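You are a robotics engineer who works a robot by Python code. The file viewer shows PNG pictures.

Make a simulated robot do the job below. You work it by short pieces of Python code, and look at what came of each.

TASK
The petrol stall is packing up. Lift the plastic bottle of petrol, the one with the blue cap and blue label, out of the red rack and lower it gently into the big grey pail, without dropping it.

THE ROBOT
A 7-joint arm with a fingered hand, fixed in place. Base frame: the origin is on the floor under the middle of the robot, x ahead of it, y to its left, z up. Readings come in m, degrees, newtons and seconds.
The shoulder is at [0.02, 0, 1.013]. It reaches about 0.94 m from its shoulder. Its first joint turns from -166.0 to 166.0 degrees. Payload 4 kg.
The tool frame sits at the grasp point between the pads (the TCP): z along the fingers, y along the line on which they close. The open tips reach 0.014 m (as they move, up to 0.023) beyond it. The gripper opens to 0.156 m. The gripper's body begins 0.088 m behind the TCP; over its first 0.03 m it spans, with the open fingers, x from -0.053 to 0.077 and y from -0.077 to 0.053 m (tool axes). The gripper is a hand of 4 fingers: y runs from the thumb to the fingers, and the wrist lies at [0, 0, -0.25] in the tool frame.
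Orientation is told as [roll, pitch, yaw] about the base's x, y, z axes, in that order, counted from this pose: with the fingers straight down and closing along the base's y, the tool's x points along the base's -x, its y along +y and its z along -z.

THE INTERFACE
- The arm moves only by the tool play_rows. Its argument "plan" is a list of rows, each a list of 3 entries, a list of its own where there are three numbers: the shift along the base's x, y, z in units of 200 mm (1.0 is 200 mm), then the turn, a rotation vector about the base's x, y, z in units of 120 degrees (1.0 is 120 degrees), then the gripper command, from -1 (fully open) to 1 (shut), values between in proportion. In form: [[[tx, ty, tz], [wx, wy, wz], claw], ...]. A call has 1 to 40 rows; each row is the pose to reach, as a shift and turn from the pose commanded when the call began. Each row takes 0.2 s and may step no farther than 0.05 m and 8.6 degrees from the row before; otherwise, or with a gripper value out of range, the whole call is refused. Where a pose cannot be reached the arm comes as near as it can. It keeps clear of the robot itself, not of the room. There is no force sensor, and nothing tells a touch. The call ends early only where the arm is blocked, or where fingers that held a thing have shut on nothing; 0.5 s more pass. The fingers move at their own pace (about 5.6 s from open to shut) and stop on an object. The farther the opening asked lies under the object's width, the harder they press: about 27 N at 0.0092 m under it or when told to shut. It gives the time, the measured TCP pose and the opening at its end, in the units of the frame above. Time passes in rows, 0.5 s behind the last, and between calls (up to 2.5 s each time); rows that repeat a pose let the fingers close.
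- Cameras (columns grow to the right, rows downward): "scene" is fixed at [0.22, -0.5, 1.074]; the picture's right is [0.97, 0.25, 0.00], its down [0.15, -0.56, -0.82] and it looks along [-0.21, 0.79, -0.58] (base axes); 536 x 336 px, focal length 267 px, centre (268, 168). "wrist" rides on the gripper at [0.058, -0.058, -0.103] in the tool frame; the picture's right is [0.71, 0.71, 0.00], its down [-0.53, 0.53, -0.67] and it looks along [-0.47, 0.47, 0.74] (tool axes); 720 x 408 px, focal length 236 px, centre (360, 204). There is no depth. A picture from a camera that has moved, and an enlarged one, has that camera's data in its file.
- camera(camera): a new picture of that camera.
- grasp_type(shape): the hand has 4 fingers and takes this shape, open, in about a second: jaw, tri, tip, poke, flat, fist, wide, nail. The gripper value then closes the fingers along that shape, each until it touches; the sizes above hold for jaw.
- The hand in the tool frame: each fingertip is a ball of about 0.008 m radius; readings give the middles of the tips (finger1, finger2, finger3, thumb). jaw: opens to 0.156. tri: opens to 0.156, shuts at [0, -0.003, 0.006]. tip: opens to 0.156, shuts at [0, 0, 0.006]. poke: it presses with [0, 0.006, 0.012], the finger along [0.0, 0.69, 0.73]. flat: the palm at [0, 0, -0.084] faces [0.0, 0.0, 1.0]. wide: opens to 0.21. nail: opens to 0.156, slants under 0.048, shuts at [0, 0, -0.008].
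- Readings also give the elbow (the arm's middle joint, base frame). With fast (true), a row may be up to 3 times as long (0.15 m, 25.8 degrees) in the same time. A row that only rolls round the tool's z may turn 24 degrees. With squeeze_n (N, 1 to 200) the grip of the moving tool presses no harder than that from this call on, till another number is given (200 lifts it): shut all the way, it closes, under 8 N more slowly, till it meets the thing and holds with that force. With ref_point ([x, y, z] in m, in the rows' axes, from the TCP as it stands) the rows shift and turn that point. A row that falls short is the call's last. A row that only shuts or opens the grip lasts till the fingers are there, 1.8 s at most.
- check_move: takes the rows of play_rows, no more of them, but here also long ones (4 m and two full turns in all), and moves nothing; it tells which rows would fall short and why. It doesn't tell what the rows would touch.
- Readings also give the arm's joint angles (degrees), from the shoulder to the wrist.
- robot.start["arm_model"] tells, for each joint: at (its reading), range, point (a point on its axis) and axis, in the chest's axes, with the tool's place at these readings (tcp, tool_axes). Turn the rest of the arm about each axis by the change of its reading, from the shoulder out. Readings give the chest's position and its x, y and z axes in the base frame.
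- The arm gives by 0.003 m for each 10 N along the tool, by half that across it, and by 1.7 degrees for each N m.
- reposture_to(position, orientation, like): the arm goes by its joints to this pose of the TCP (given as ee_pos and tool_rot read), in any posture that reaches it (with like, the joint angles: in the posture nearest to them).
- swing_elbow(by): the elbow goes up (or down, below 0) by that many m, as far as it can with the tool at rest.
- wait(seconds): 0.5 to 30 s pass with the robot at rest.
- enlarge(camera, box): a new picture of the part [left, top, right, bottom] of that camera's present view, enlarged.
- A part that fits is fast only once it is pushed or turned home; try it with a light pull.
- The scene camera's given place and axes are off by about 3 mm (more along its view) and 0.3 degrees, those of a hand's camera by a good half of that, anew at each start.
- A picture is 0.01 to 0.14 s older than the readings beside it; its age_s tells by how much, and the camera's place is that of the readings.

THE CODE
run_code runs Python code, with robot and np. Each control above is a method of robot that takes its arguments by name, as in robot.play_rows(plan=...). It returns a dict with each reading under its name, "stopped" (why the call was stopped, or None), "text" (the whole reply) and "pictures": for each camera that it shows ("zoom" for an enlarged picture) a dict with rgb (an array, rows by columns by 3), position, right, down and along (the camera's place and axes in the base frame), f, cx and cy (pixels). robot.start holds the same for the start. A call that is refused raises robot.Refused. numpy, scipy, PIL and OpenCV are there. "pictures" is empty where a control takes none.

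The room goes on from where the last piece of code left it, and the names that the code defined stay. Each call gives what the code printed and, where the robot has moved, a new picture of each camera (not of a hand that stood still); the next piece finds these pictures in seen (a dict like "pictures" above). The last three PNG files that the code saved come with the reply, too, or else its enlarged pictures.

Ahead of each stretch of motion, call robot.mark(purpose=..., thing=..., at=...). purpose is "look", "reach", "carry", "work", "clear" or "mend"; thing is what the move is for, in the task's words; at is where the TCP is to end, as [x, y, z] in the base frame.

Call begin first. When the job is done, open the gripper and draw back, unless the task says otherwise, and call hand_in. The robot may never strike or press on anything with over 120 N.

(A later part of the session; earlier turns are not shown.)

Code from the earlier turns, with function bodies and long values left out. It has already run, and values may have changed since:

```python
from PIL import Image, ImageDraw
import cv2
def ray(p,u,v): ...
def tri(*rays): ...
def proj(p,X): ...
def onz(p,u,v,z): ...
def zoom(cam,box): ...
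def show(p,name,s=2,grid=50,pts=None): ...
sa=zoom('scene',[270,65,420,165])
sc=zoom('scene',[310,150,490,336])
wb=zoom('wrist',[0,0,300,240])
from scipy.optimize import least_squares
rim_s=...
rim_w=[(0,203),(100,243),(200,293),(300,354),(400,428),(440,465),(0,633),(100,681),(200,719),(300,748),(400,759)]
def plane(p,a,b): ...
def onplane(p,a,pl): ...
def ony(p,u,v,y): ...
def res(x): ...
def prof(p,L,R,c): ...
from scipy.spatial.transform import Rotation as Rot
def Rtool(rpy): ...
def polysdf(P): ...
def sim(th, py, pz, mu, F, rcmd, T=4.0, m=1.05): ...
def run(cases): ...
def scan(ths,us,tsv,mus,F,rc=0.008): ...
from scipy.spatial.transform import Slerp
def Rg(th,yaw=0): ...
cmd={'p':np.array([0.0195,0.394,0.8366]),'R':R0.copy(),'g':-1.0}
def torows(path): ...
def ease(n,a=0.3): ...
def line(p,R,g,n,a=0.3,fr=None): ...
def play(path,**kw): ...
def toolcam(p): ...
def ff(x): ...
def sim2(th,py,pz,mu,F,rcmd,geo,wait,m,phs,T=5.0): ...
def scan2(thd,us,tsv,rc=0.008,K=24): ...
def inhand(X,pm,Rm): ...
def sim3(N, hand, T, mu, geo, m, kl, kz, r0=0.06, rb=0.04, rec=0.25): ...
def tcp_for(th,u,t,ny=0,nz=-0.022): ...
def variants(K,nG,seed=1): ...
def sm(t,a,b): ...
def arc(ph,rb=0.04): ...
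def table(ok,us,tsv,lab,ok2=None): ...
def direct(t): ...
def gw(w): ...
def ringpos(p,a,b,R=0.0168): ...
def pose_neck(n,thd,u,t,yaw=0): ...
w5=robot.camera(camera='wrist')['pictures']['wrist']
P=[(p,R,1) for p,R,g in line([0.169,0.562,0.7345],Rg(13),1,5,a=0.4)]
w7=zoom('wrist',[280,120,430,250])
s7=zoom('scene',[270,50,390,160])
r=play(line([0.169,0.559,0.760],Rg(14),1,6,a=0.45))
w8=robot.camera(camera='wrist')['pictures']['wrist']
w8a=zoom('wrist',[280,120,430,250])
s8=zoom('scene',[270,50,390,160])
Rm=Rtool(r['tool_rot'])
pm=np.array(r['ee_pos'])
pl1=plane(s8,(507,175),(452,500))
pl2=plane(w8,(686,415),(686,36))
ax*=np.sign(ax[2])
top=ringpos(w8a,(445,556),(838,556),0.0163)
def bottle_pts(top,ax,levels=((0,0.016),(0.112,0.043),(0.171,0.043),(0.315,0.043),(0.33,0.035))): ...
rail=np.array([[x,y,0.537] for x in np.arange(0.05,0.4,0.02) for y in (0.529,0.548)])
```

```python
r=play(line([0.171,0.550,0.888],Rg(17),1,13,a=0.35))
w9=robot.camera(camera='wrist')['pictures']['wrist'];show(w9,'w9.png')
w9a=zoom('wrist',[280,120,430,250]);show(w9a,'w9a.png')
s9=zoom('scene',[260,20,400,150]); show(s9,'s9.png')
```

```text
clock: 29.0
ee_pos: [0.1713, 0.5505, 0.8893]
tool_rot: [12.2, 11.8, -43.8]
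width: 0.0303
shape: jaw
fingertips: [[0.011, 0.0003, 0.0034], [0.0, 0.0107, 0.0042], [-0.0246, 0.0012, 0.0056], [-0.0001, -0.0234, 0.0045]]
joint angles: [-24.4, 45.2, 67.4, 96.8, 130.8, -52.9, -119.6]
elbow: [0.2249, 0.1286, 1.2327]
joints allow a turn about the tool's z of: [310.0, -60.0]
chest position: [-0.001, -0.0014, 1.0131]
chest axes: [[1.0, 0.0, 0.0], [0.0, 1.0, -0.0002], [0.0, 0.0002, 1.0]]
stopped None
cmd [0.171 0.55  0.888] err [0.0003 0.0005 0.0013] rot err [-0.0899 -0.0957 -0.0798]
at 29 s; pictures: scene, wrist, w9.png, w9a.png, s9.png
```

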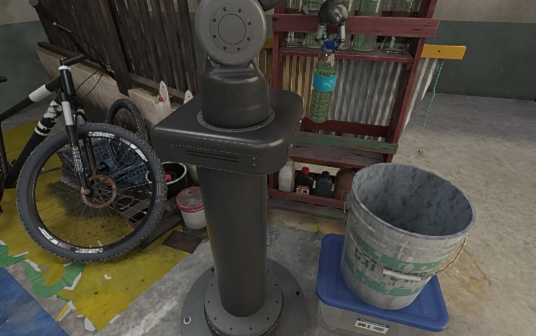

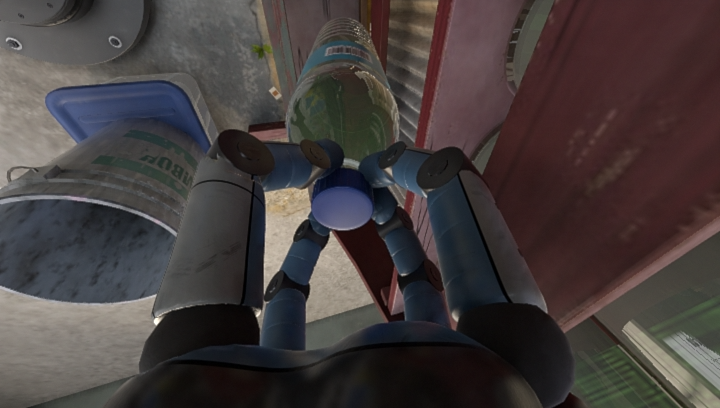

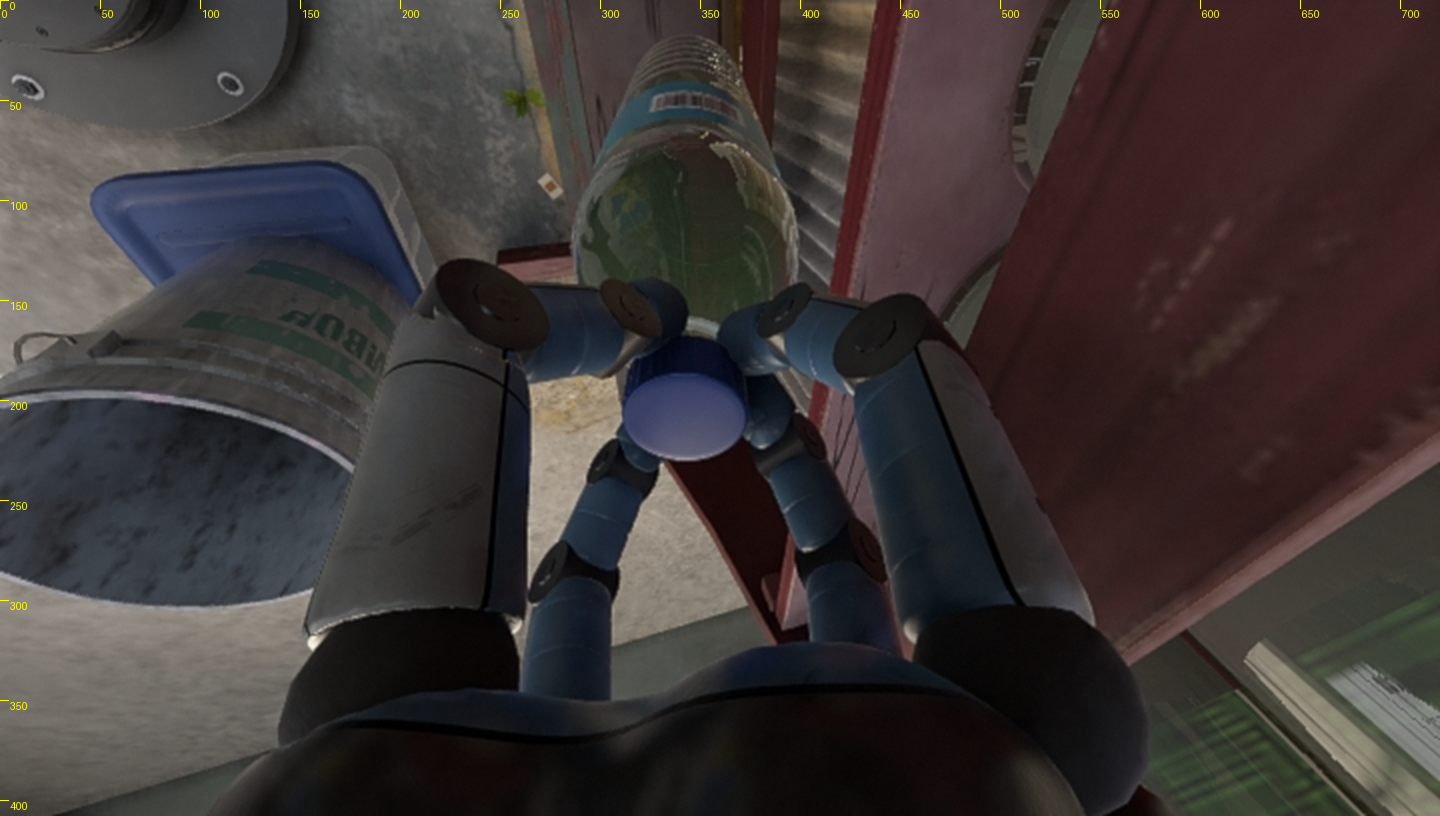

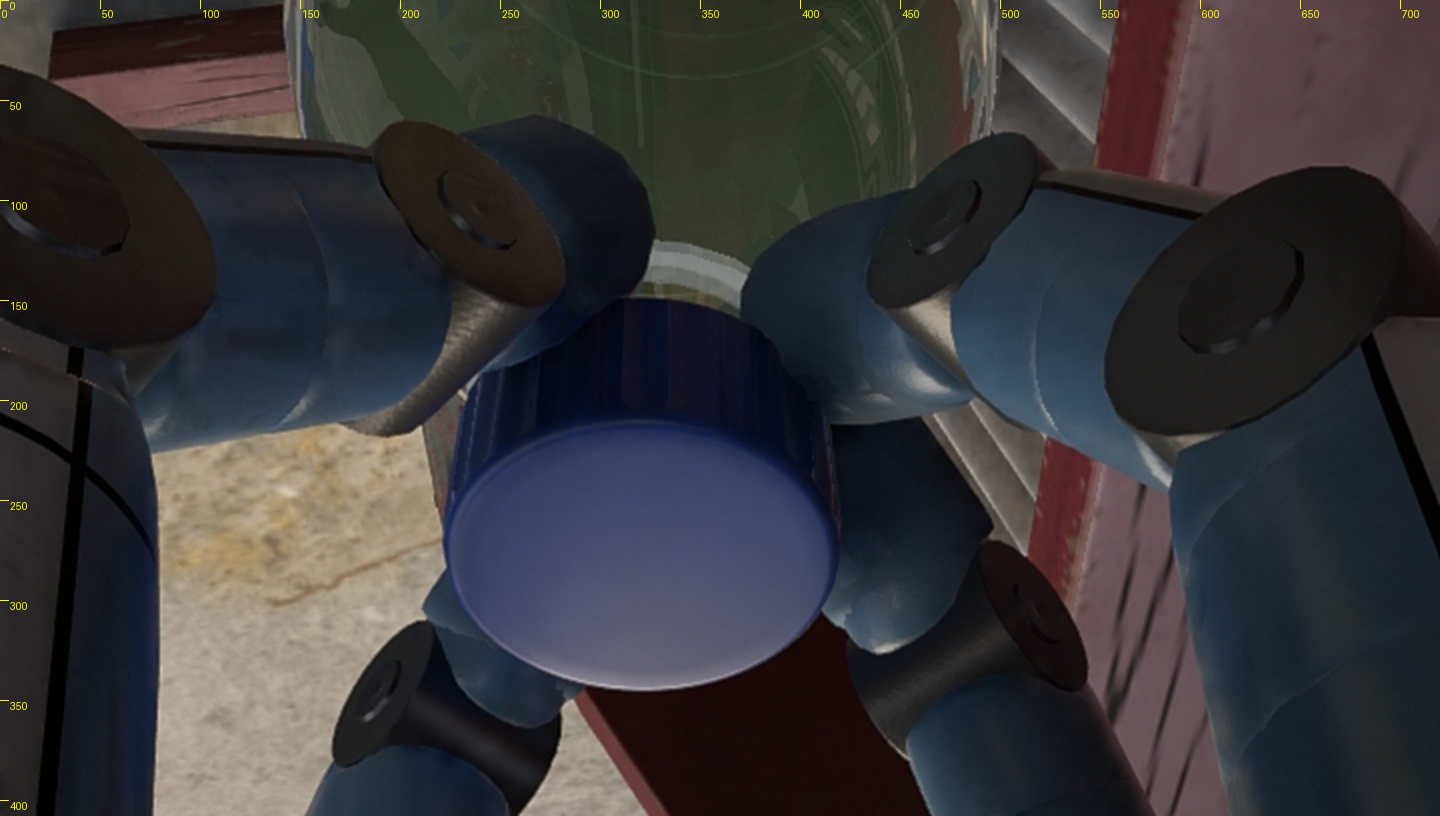

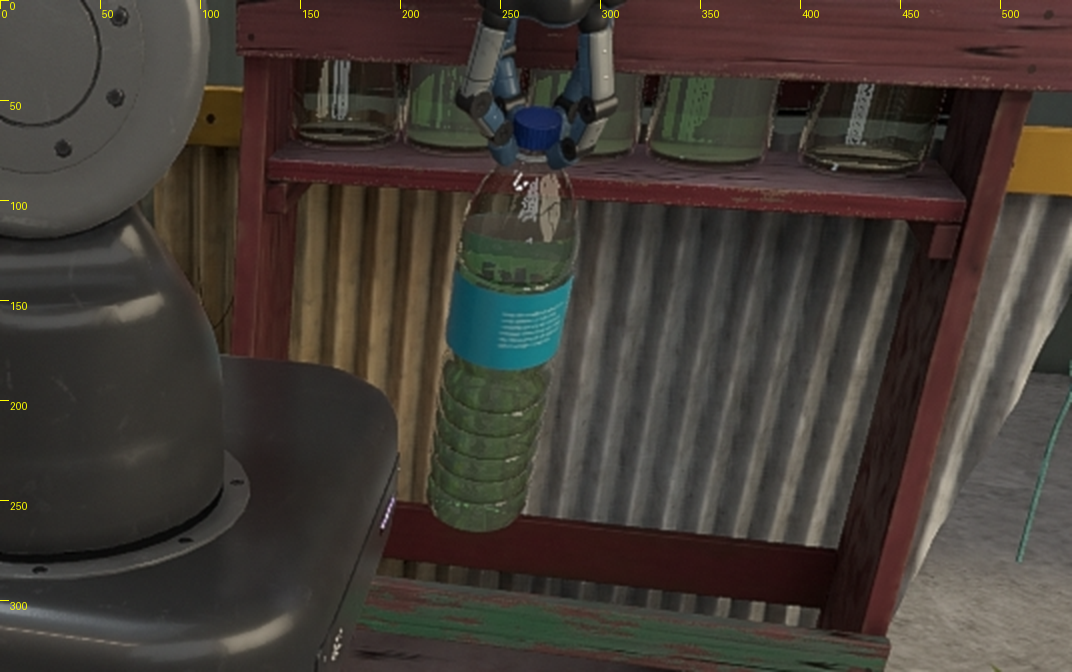

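```python
rim_w9=[(0,393),(100,390),(200,400),(290,428),(350,462),(0,578),(100,599),(200,608),(300,601)]
rim_w8=[(0,514),(100,517),(200,532),(300,570),(0,720),(100,723),(200,716),(280,701)]
def res(x):
    out=[]
    for p,pts,dz in((sc,rim_s,-0.005),(w9,rim_w9,0),(w8,rim_w8,0),(wb,rim_w,0)):
        for u,v in pts:
            X=onz(p,u/2,v/2,x[2]+dz); out.append(np.hypot(X[0]-x[0],X[1]-x[1])-x[3])
    return out
s=least_squares(res,[0.45,0.1,0.6,0.15]);rim=s.x;print('rim',rim,np.abs(s.fun).max())
assert np.hypot(rim[0]-0.447,rim[1]-0.117)<0.015 and rim[2]<0.625
ax_t=np.array([-0.012,0.058,-0.998]);ax_t/=np.linalg.norm(ax_t);top_t=np.array([-0.0074,-0.0046,-0.0133])
def upright(R):
    a=R@ax_t;v=np.cross(a,[0,0,1]);return Rot.from_rotvec(v/np.linalg.norm(v)*np.arcsin(np.linalg.norm(v))).as_matrix()@R
Re=upright(Rg(0,-45));pe=np.array([rim[0],rim[1],0.985])-Re@top_t
p0=cmd['p'].copy();B=[p0,p0+[0.02,-0.12,0.055],np.array([0.33,0.28,0.985]),pe]
sl=Slerp([0,1],Rot.from_matrix([cmd['R'],Re]))
P=[((1-s)**3*B[0]+3*s*(1-s)**2*B[1]+3*s*s*(1-s)*B[2]+s**3*B[3],sl(min(s,1)).as_matrix(),1) for s in ease(26,0.35)]
bases=np.array([p+R@(top_t-0.33*ax_t) for p,R,g in P]);print(bases[::2])
ck=robot.check_move(plan=torows(P))['text'];print(ck)
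if ck.startswith('every row'):
    r=play(P)
    w10=robot.camera(camera='wrist')['pictures']['wrist'];show(w10,'w10.png')
    s10=zoom('scene',[330,0,536,250]); show(s10,'s10.png')
```

```text
rim [0.4509 0.1245 0.6077 0.1517] 0.010033513227042046
[[0.1567 0.6238 0.5802]
 [0.1582 0.6175 0.5823]
 [0.1643 0.5962 0.5892]
 [0.1788 0.5567 0.6012]
 [0.2035 0.5034 0.6157]
 [0.2355 0.4455 0.6291]
 [0.2722 0.3859 0.6404]
 [0.3125 0.3249 0.6491]
 [0.3551 0.2631 0.6549]
 [0.3965 0.2035 0.6572]
 [0.4283 0.1577 0.6567]
 [0.4456 0.1323 0.6555]
 [0.4507 0.1248 0.655 ]]
every row is in reach
fingertips at the last pose, as now bent (base frame): [[0.457, 0.143, 0.969], [0.468, 0.132, 0.969], [0.458, 0.107, 0.968], [0.434, 0.132, 0.966]]
clock: 34.4
ee_pos: [0.4564, 0.1325, 0.9727]
tool_rot: [3.5, -0.6, -90.2]
width: 0.0303
shape: jaw
fingertips: [[0.0096, -0.001, 0.003], [-0.0007, 0.0108, 0.0035], [-0.0262, 0.0004, 0.0052], [-0.0001, -0.0234, 0.0045]]
joint angles: [47.2, 39.1, 88.1, 102.9, 136.9, -77.0, -129.7]
elbow: [0.1876, -0.1284, 1.2656]
joints allow a turn about the tool's z of: [320.0, -50.0]
chest position: [-0.0009, -0.0016, 1.0131]
chest axes: [[1.0, 0.0, -0.0001], [0.0, 1.0, 0.0], [0.0001, 0.0, 1.0]]
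stopped None
cmd [0.4562 0.1317 0.9719] err [0.0002 0.0008 0.0008] rot err [ 0.0874 -0.1741 -0.1781]
at 34 s; pictures: scene, wrist, w10.png, s10.png
```

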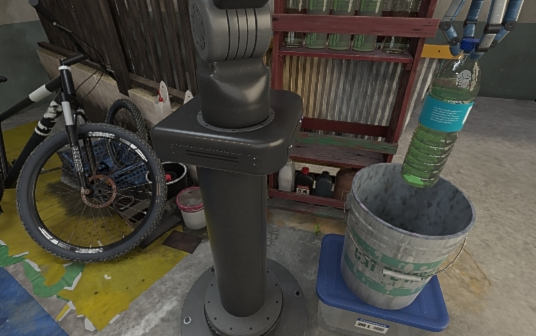

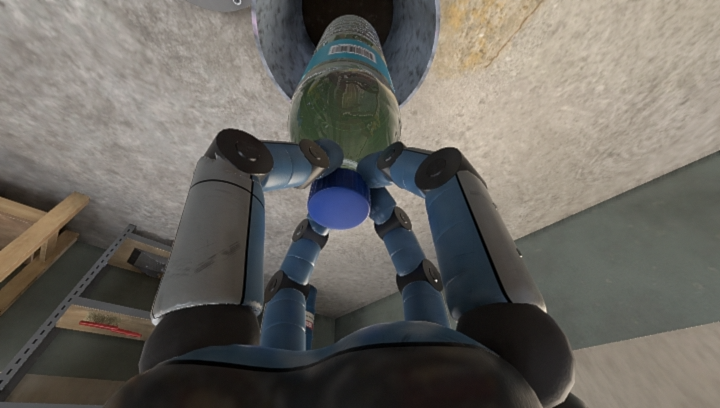

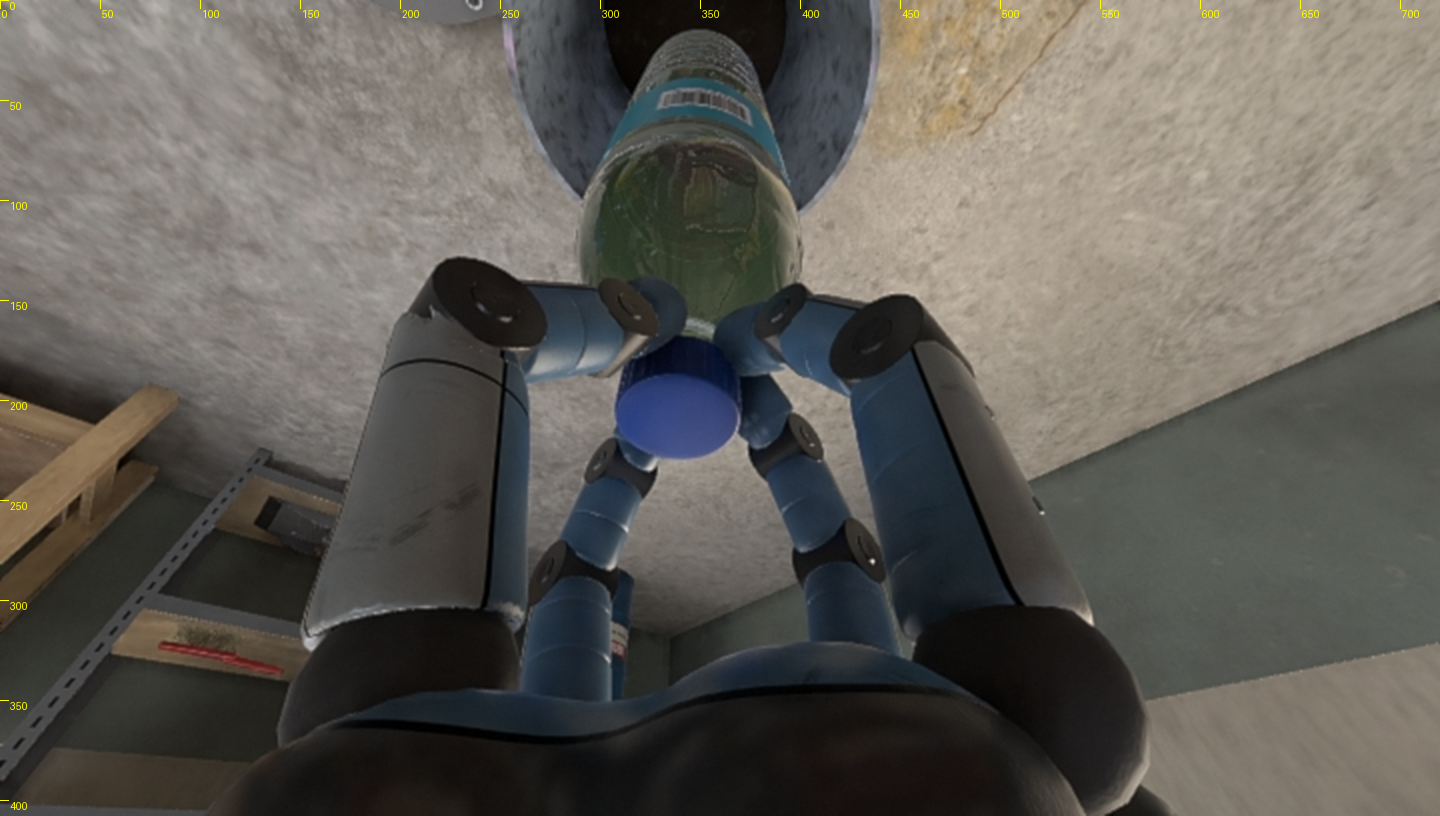

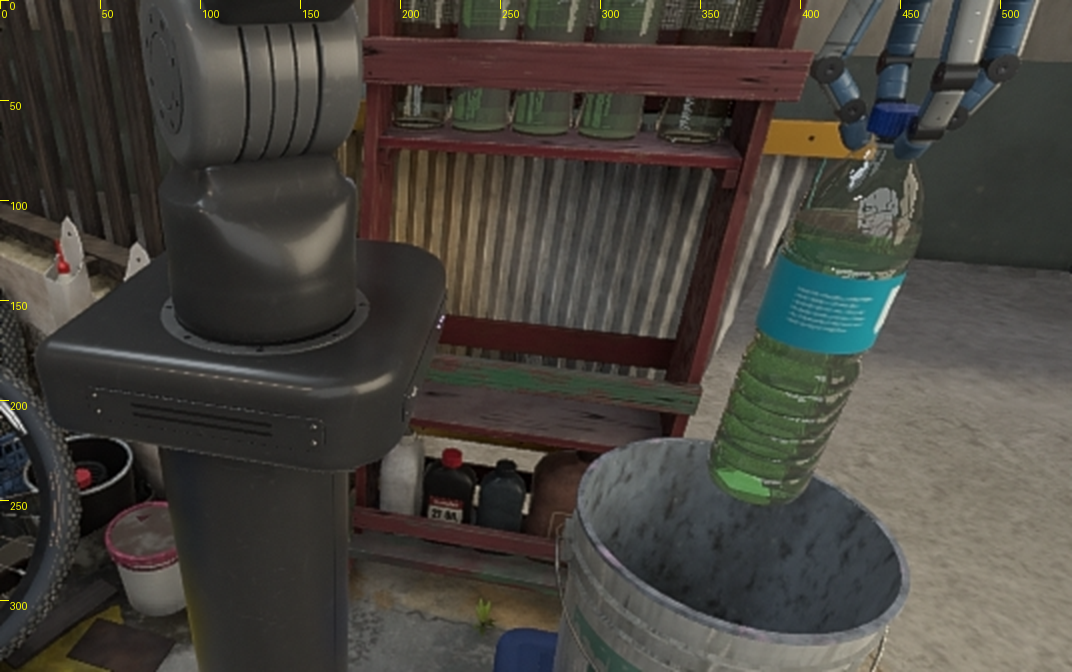

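```python
def bright(p,g=0.5):
    q=dict(p);q['rgb']=(255*(p['rgb']/255.)**g).astype(np.uint8);return q
w10a=zoom('wrist',[240,0,450,119]);show(bright(w10a),'w10a.png')
s10a=zoom('scene',[380,25,520,200]);show(s10a,'s10a.png')
```

```text
at 34 s; pictures: w10a.png, s10a.png
```

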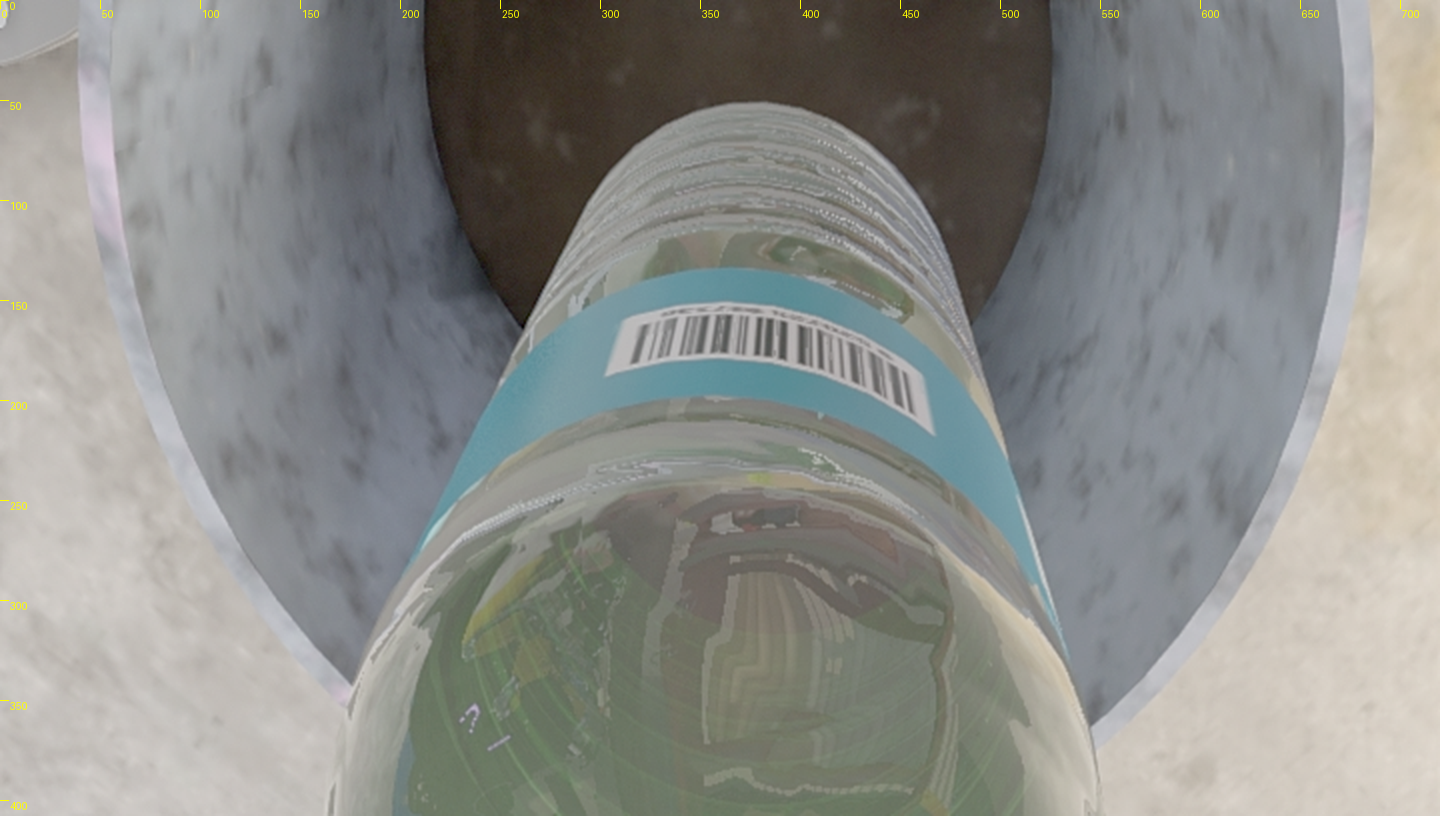

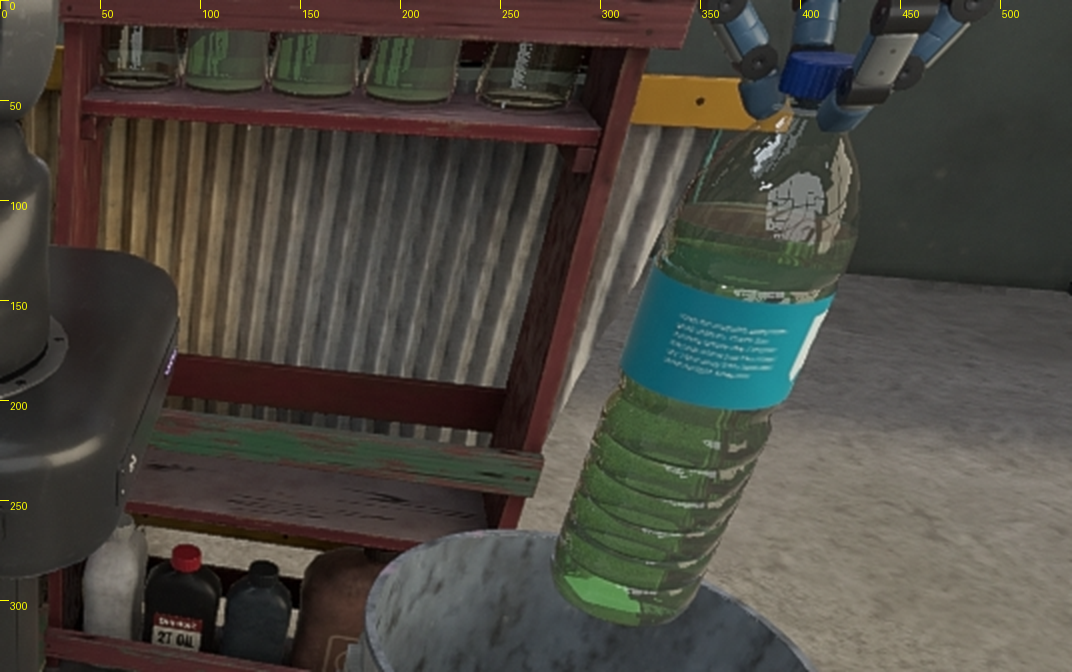

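```python
def circ(p,pts,z):
    Q=np.array([onz(p,u/2,v/2,z) for u,v in pts])
    f=least_squares(lambda x:np.hypot(Q[:,0]-x[0],Q[:,1]-x[1])-x[2],[0.45,0.12,0.13]);return f.x,np.abs(f.fun).max()
ro=[(79,10),(80,100),(90,220),(130,385),(200,540),(270,640),(340,705),(1369,5),(1375,100),(1366,240),(1340,385),(1280,535),(1200,650),(1105,742)]
ri=[(111,10),(111,100),(119,220),(160,385),(232,540),(350,685),(1338,5),(1344,100),(1337,240),(1310,385),(1248,535),(1092,724)]
fl=[(424,5),(425,70),(437,150),(466,235),(520,322),(1051,5),(1053,70),(1042,160),(1015,245),(978,315)]
for z in (0.6,0.61,0.62): print('rim',z,circ(w10a,ro,z),circ(w10a,ri,z))
for z in (0.23,0.24,0.25,0.26,0.28,0.3): print('floor',z,circ(w10a,fl,z))
def axis_from(p,L,R_):
    n1=plane(p,*L)[1];n2=plane(p,*R_)[1];a=np.cross(n1,n2);a/=np.linalg.norm(a);m=n1+n2
    return a*np.sign(a[2]),m/np.linalg.norm(m)
a1,m1=axis_from(w10a,((420,545),(585,210)),((1055,615),(940,225)))
a2,m2=axis_from(s10a,((652,264),(554,552)),((834,297),(700,588)))
a=np.cross(m1,m2);a/=np.linalg.norm(a);a*=np.sign(a[2]);print(a1,a2,a)
```

```text
rim 0.6 (array([0.4522, 0.1278, 0.1538]), np.float64(0.0017346526709512144)) (array([0.4516, 0.1283, 0.1466]), np.float64(0.0009470437250339581))
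rim 0.61 (array([0.451 , 0.1291, 0.1505]), np.float64(0.0016980025668611454)) (array([0.4503, 0.1297, 0.1436]), np.float64(0.0009270344079924941))
rim 0.62 (array([0.4497, 0.1305, 0.1473]), np.float64(0.001661352505314767)) (array([0.4491, 0.131 , 0.1405]), np.float64(0.0009070251062185397))
floor 0.23 (array([0.4521, 0.1295, 0.1272]), np.float64(0.000502934698198787))
floor 0.24 (array([0.4514, 0.1302, 0.1257]), np.float64(0.0004969708190421529))
floor 0.25 (array([0.4507, 0.1309, 0.1242]), np.float64(0.0004910069385863219))
floor 0.26 (array([0.45  , 0.1317, 0.1227]), np.float64(0.00048504305733415576))
floor 0.28 (array([0.4486, 0.1332, 0.1197]), np.float64(0.0004731152926417681))
floor 0.3 (array([0.4471, 0.1347, 0.1167]), np.float64(0.0004611875219132089))
[-0.0142 -0.0273  0.9995] [-0.0204 -0.0404  0.999 ] [-0.0151 -0.0261  0.9995]
at 34 s; pictures: none, as the robot has not moved
```

```python
Rm=Rtool(r['tool_rot']);ax_t=Rm.T@a;top_t=Rm.T@(ringpos(w10,(616,413),(740,413),0.0163)-np.array(r['ee_pos']));print(ax_t,top_t)
Re=upright(cmd['R']);pe=np.array([0.450,0.128,0.635])-Re@top_t
robot.mark(purpose='carry',thing='plastic bottle of petrol',at=[float(pe[0]),float(pe[1]),0.57])
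P=line(pe,Re,1,20,a=0.35)
ck=robot.check_move(plan=torows(P))['text'];print(ck)
if ck.startswith('every row'):
    r=play(P)
    w11a=zoom('wrist',[240,0,450,119]);show(bright(w11a),'w11a.png')
    s11=zoom('scene',[310,110,500,336]); show(s11,'s11.png')
```

```text
[-0.0366  0.046  -0.9983] [-0.009  -0.0061 -0.0125]
every row is in reach
fingertips at the last pose, as now bent (base frame): [[0.457, 0.147, 0.62], [0.469, 0.136, 0.62], [0.458, 0.111, 0.619], [0.435, 0.137, 0.617]]
clock: 38.6
ee_pos: [0.4574, 0.136, 0.6234]
tool_rot: [2.4, -2.2, -90.0]
width: 0.03
shape: jaw
fingertips: [[0.0096, -0.001, 0.003], [0.0001, 0.01, 0.004], [-0.0253, -0.0001, 0.0046], [-0.0001, -0.0234, 0.0045]]
joint angles: [22.1, 66.3, 48.1, 106.8, 102.7, -46.6, -108.5]
elbow: [0.3153, -0.0894, 1.1232]
joints allow a turn about the tool's z of: [320.0, -60.0]
chest position: [-0.0009, -0.0016, 1.0131]
chest axes: [[1.0, 0.0, -0.0001], [0.0, 1.0, 0.0], [0.0001, 0.0, 1.0]]
stopped None
cmd [0.4567 0.1365 0.6225] err [ 0.0007 -0.0005  0.0009] rot err [-0.1014  0.2395 -0.0057]
at 39 s; pictures: scene, wrist, w11a.png, s11.png
```

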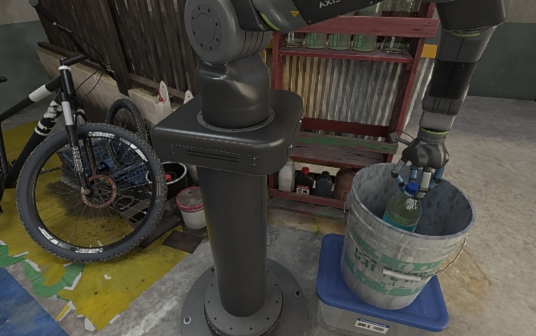

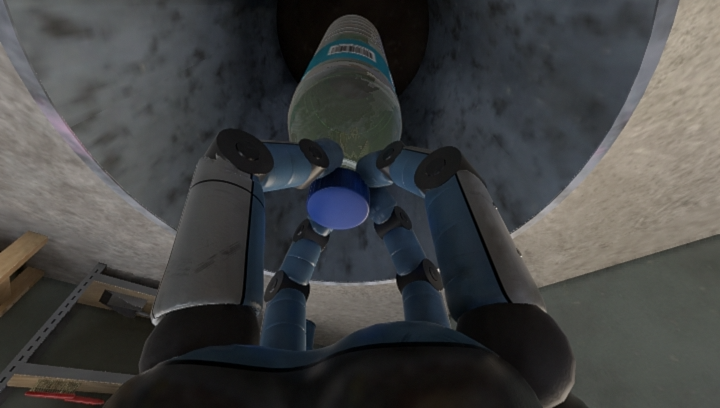

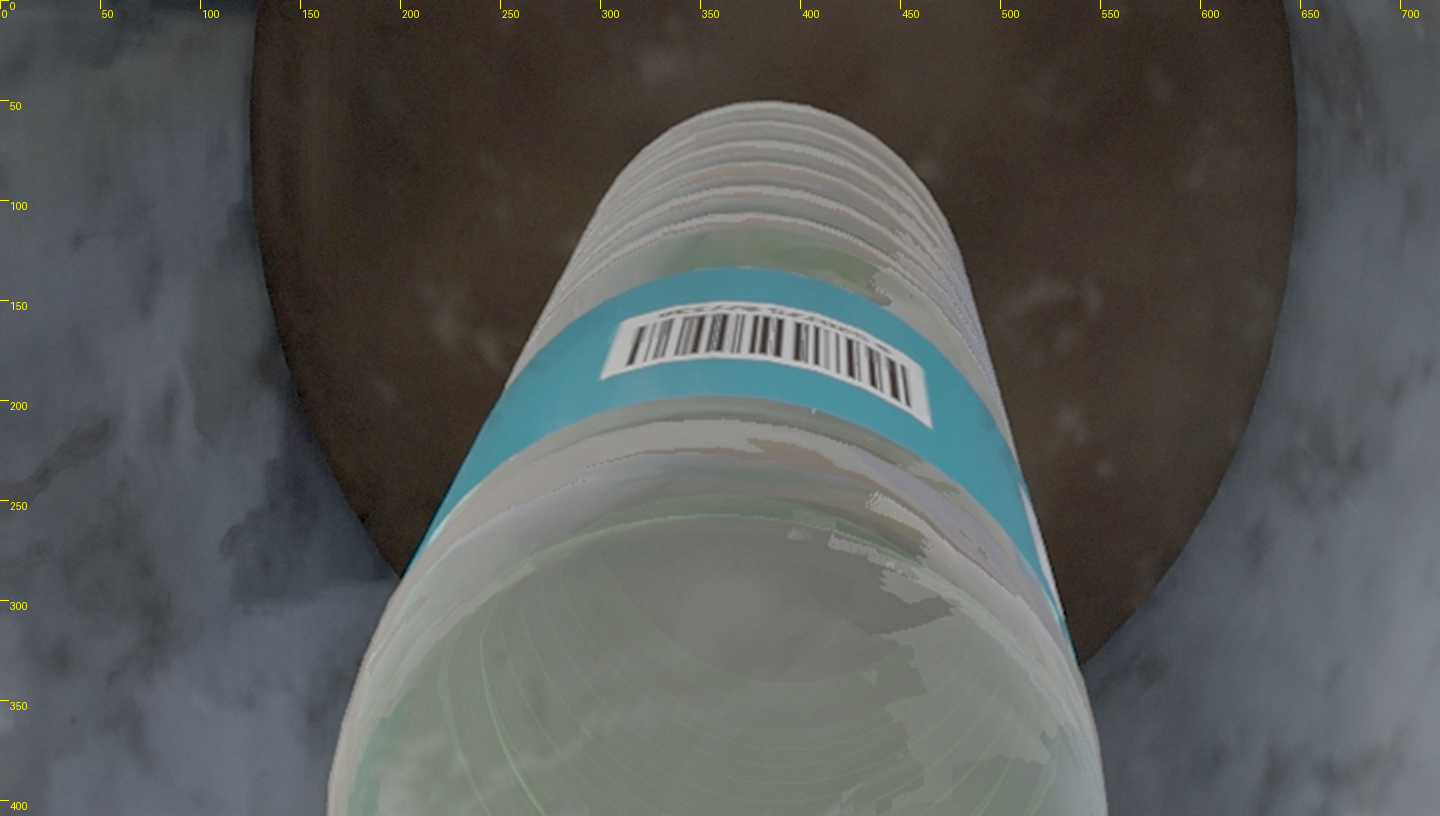

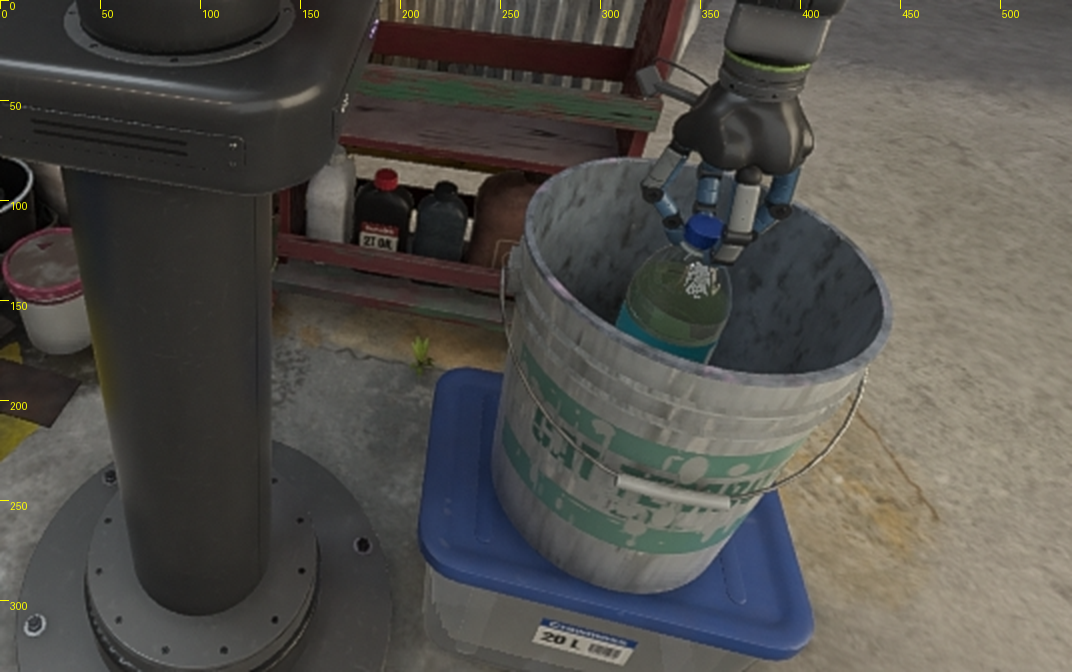

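```python
fl2=[(257,5),(250,120),(259,250),(297,400),(345,500),(400,578),(1281,5),(1298,150),(1286,290),(1250,420),(1190,540),(1140,608),(1085,662)]
for z in (0.235,0.245,0.255,0.265): print(z,circ(w10a,fl,z),circ(w11a,fl2,z))
for A,Bq in [((537,127),(443,320)),((905,104),(1048,292)),((925,188),(1070,424))]:
    print(tri(ray(w10a,A[0]/2,A[1]/2),ray(w11a,Bq[0]/2,Bq[1]/2)))
a3,_=axis_from(w11a,((420,545),(600,210)),((1064,615),(953,225)));print(a3)
# bottle length from the first pictures
for L in (0.325,0.33,0.335):
    Q=proj(sa,bottle_pts(np.array([0.1712,0.6268,0.7435]),np.array([0,0,1.]),((L-0.012,0.043),(L-0.004,0.040),(L,0.034))))*2;print(L,Q[:,1].reshape(3,-1).max(1))
print(tri(ray(w5,270/2,228/2),ray(sa,630/2,604/2)), [onplane(w5,q,plane(sa,(168,612),(690,668))) for q in [(100,200)]])
s0z=zoom('scene',[290,125,400,175]);show(s0z,'s0z.png')
```

```text
0.235 (array([0.4518, 0.1298, 0.1265]), np.float64(0.0004999527588593899)) (array([0.4528, 0.1266, 0.1288]), np.float64(0.0005346428586739393))
0.245 (array([0.4511, 0.1306, 0.125 ]), np.float64(0.0004939888786096441)) (array([0.4517, 0.1281, 0.1262]), np.float64(0.0005236600537640024))
0.255 (array([0.4504, 0.1313, 0.1234]), np.float64(0.00048802499806879784)) (array([0.4505, 0.1296, 0.1235]), np.float64(0.0005126772488284331))
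0.265 (array([0.4496, 0.1321, 0.1219]), np.float64(0.00048206111670236196)) (array([0.4493, 0.131 , 0.1209]), np.float64(0.0005016944460402017))
(array([0.3986, 0.0673, 0.258 ]), [np.float64(0.0006059172109119161), np.float64(0.0006059172109118765)])
(array([0.4981, 0.1751, 0.2568]), [np.float64(0.00016380064012209007), np.float64(0.00016380064012215358)])
(array([0.5225, 0.1622, 0.2631]), [np.float64(0.0007609935431696215), np.float64(0.0007609935431696129)])
[-0.0069 -0.0013  1.    ]
0.325 [570.8563 578.4864 578.8791]
0.33 [577.0526 584.63   584.9865]
0.335 [583.2201 590.7452 591.0658]
(array([0.2795, 0.5714, 0.4161]), [np.float64(0.08083911769649008), np.float64(0.08083911769648994)]) [array([0.1646, 0.5131, 0.4253])]
at 39 s; pictures: s0z.png
```

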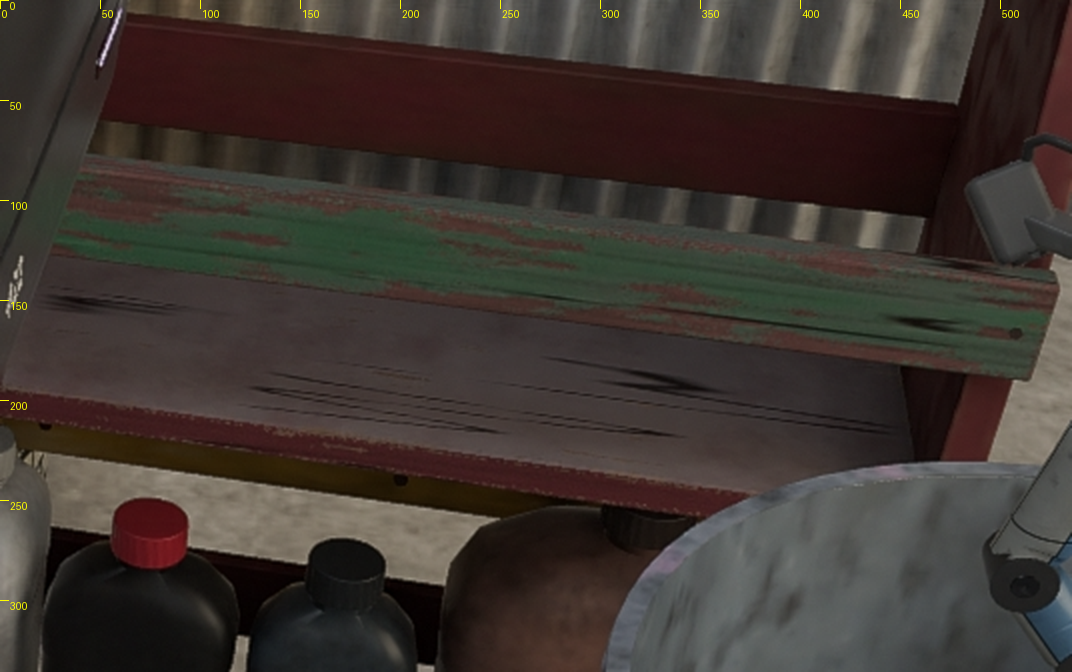

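```python
w11b=zoom('wrist',[280,120,430,250])
zs=[0.6205,0.615,0.607,0.599,0.592,0.586,0.582,0.579,0.5765,0.5745,0.5725,0.571,0.5695]
r=play([(np.array([pe[0],pe[1],z]),Re,1) for z in zs])
w12a=zoom('wrist',[240,0,450,119]);show(bright(w12a),'w12a.png')
w12b=zoom('wrist',[280,120,430,250])
Image.fromarray(np.concatenate([w11b['rgb'],w12b['rgb']],1)).save('cmp.png')
s12=zoom('scene',[310,110,500,336]); show(s12,'s12.png')
```

```text
clock: 41.6
ee_pos: [0.4575, 0.136, 0.5717]
tool_rot: [2.4, -2.2, -90.0]
width: 0.03
shape: jaw
fingertips: [[0.0096, -0.001, 0.003], [0.0001, 0.01, 0.004], [-0.0253, -0.0001, 0.0046], [-0.0001, -0.0234, 0.0045]]
joint angles: [18.7, 72.3, 43.3, 102.6, 98.1, -43.4, -106.1]
elbow: [0.3298, -0.0792, 1.0881]
joints allow a turn about the tool's z of: [320.0, -60.0]
chest position: [-0.0009, -0.0016, 1.0131]
chest axes: [[1.0, 0.0, -0.0001], [0.0, 1.0, 0.0], [0.0001, 0.0, 1.0]]
stopped None
cmd [0.4567 0.1365 0.5695] err [ 0.0008 -0.0005  0.0022] rot err [-0.1014  0.2395 -0.0057]
at 42 s; pictures: scene, wrist, w12a.png, cmp.png, s12.png
```

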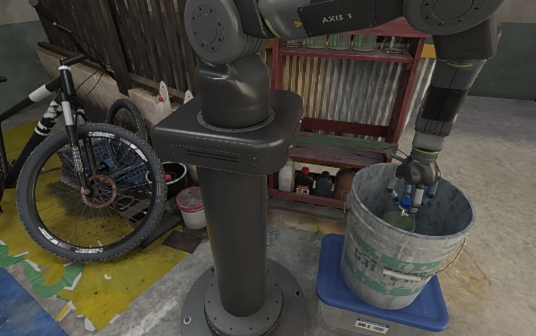

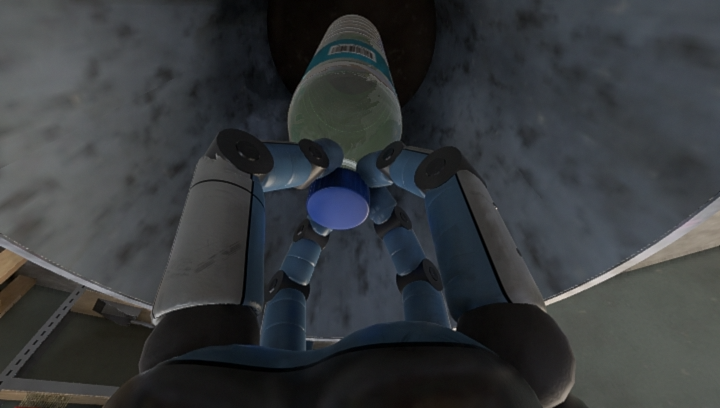

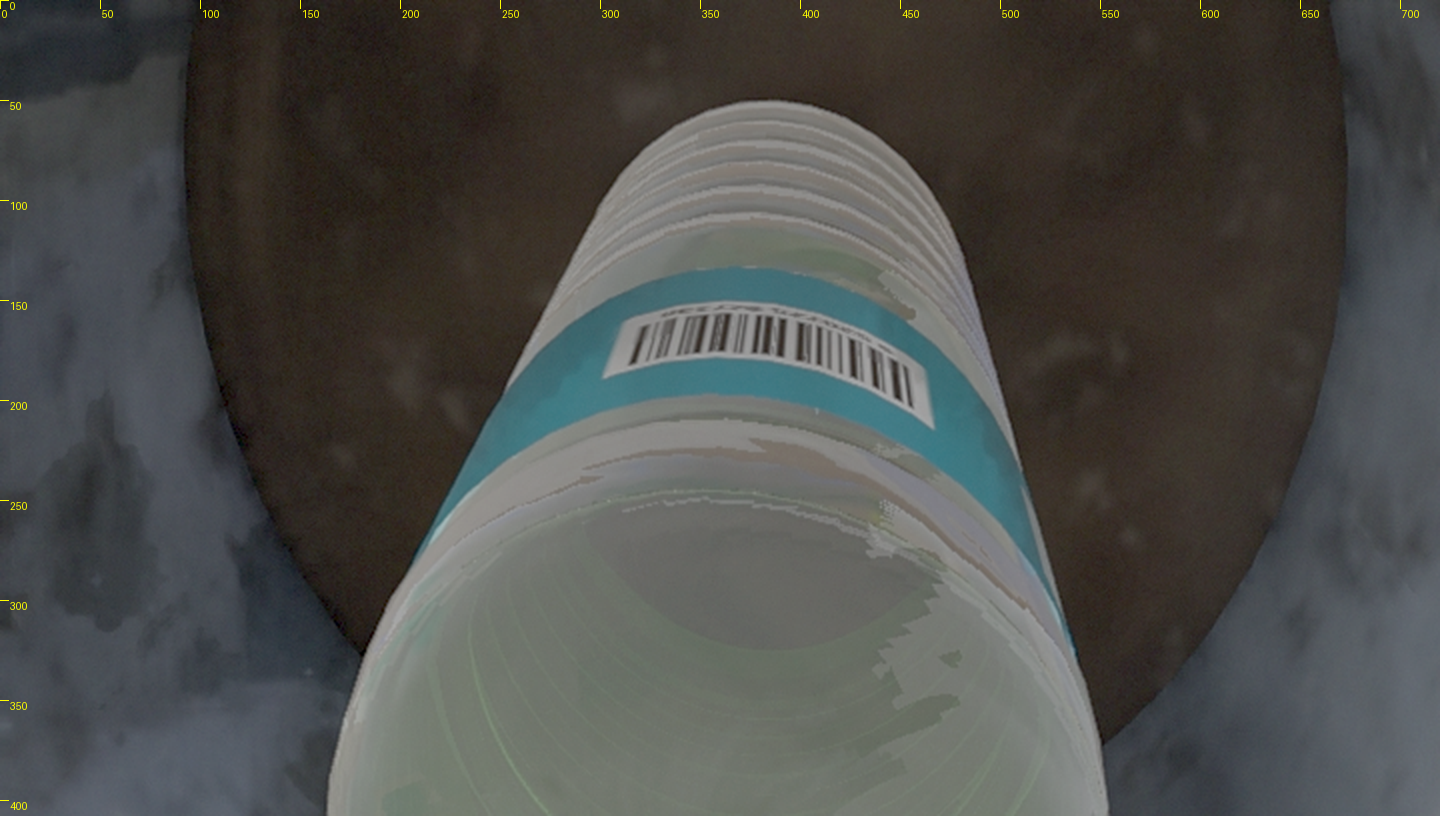

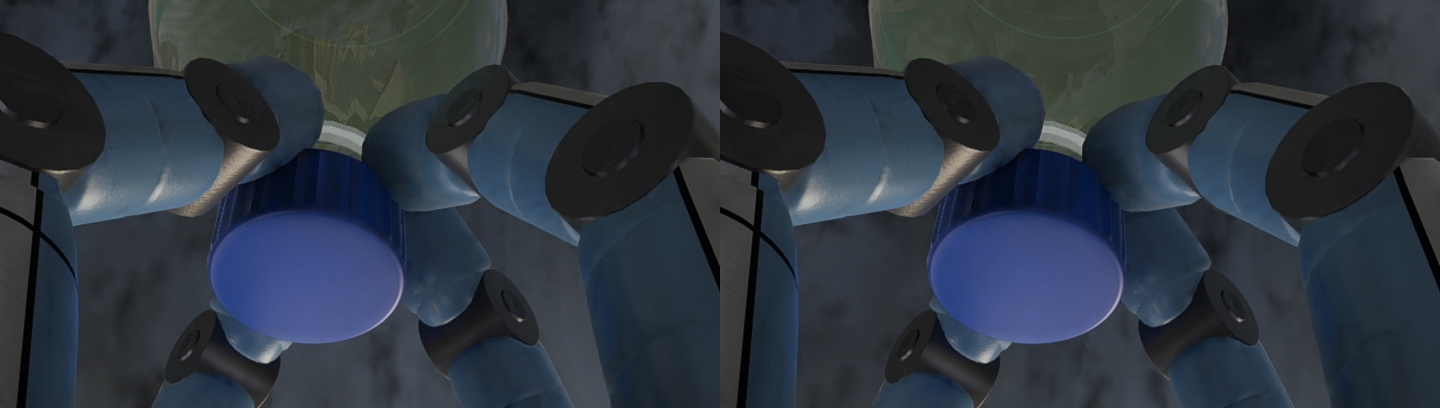

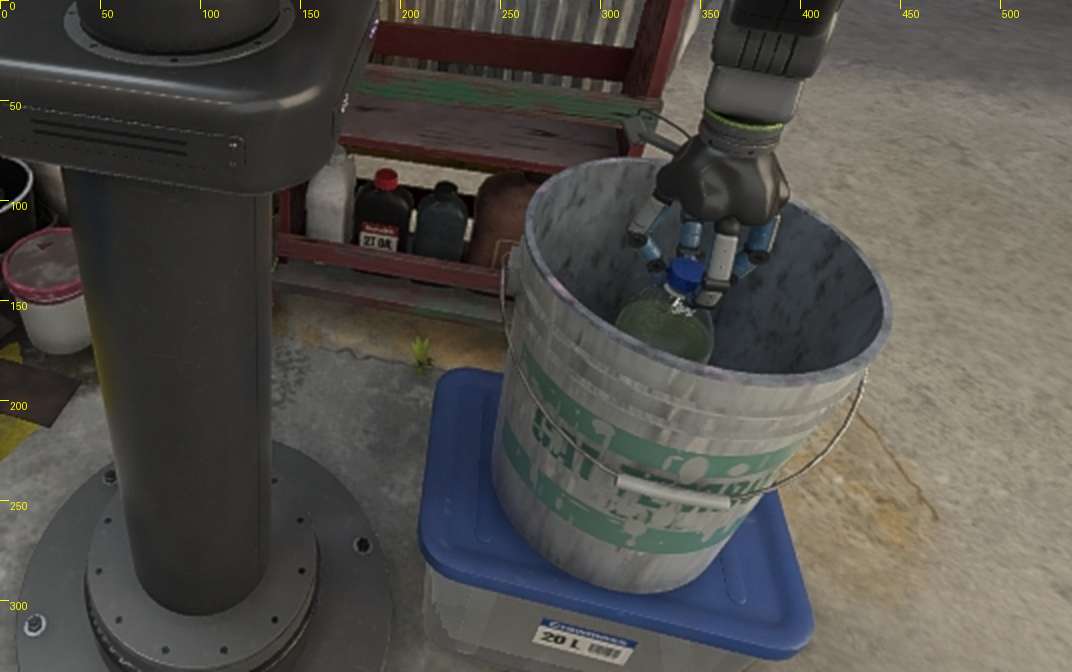

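```python
r=play([(np.array([pe[0],pe[1],z]),Re,1) for z in (0.568,0.5665)])
w13a=zoom('wrist',[240,0,450,119])
s13=zoom('scene',[310,110,500,336])
def shift(a,b,box):
    l,t,rr,bb=box;f=lambda p:cv2.cvtColor(p['rgb'][t:bb,l:rr],cv2.COLOR_RGB2GRAY).astype(np.float32)
    return cv2.findTransformECC(f(a),f(b),np.eye(2,3,dtype=np.float32),cv2.MOTION_TRANSLATION)[1][:,2]
print('hand shift px',shift(s12,s13,(335,50,395,110)),'expected for 3mm',proj(s13,[0.457,0.136,0.697])-proj(s13,[0.457,0.136,0.70]))
```

```text
clock: 42.6
ee_pos: [0.4583, 0.1357, 0.5683]
tool_rot: [2.4, -2.2, -90.0]
width: 0.03
shape: jaw
fingertips: [[0.0096, -0.001, 0.003], [-0.0011, 0.0107, 0.0042], [-0.0253, -0.0001, 0.0046], [-0.0001, -0.0234, 0.0045]]
joint angles: [18.4, 72.7, 43.0, 102.3, 97.8, -43.1, -105.8]
elbow: [0.3301, -0.0771, 1.0837]
joints allow a turn about the tool's z of: [320.0, -60.0]
chest position: [-0.0009, -0.0016, 1.0131]
chest axes: [[1.0, 0.0, -0.0001], [0.0, 1.0, 0.0], [0.0001, 0.0, 1.0]]
stopped None
cmd [0.4567 0.1365 0.5665] err [ 0.0016 -0.0008  0.0018] rot err [-0.1014  0.2395 -0.0057]
hand shift px [-1.1011  1.4955] expected for 3mm [-0.5955  1.4713]
at 43 s; pictures: scene, wrist, 089_zoom.png, 090_zoom.png
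```

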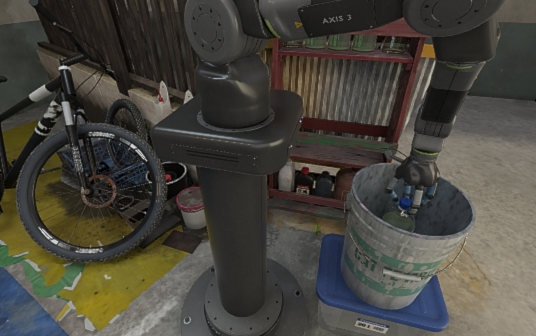

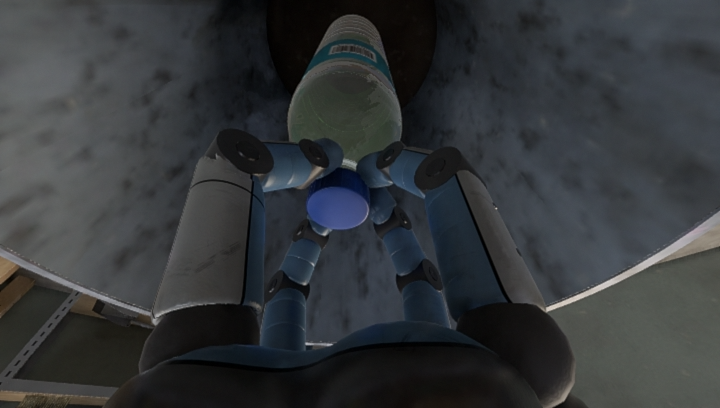

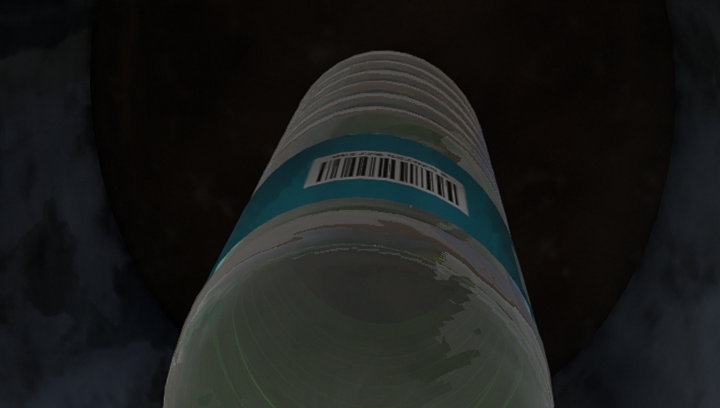

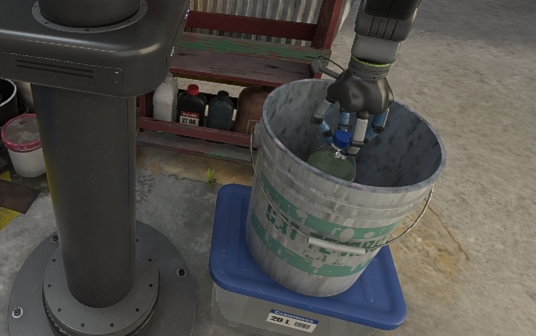

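```python
r=play([(np.array([pe[0],pe[1],z]),Re,1) for z in (0.565,0.5635,0.562,0.5605)])
w14a=zoom('wrist',[240,0,450,119])
s14=zoom('scene',[310,110,500,336])
print('hand shift px',shift(s13,s14,(335,50,395,110)),'expected for 6mm',proj(s13,[0.457,0.136,0.694])-proj(s13,[0.457,0.136,0.70]))
print('label shift',shift(w13a,w14a,(300,140,470,220)))
```

```text
clock: 44.1
ee_pos: [0.4581, 0.137, 0.5651]
tool_rot: [2.4, -2.3, -90.1]
width: 0.0299
shape: jaw
fingertips: [[0.0096, -0.001, 0.003], [-0.0011, 0.0107, 0.0042], [-0.0253, -0.0001, 0.0046], [-0.0001, -0.0234, 0.0045]]
joint angles: [18.2, 73.0, 43.0, 101.8, 97.9, -43.3, -106.1]
elbow: [0.3315, -0.0749, 1.0824]
joints allow a turn about the tool's z of: [320.0, -60.0]
chest position: [-0.0011, -0.0016, 1.0131]
chest axes: [[1.0, 0.0, 0.0001], [0.0, 1.0, 0.0], [-0.0001, 0.0, 1.0]]
stopped None
cmd [0.4567 0.1365 0.5605] err [0.0014 0.0005 0.0046] rot err [-0.2012  0.2397 -0.1059]
hand shift px [0.1206 0.767 ] expected for 6mm [-1.188  2.935]
label shift [-0.3087  0.4475]
at 44 s; pictures: scene, wrist, 093_zoom.png, 094_zoom.png
```

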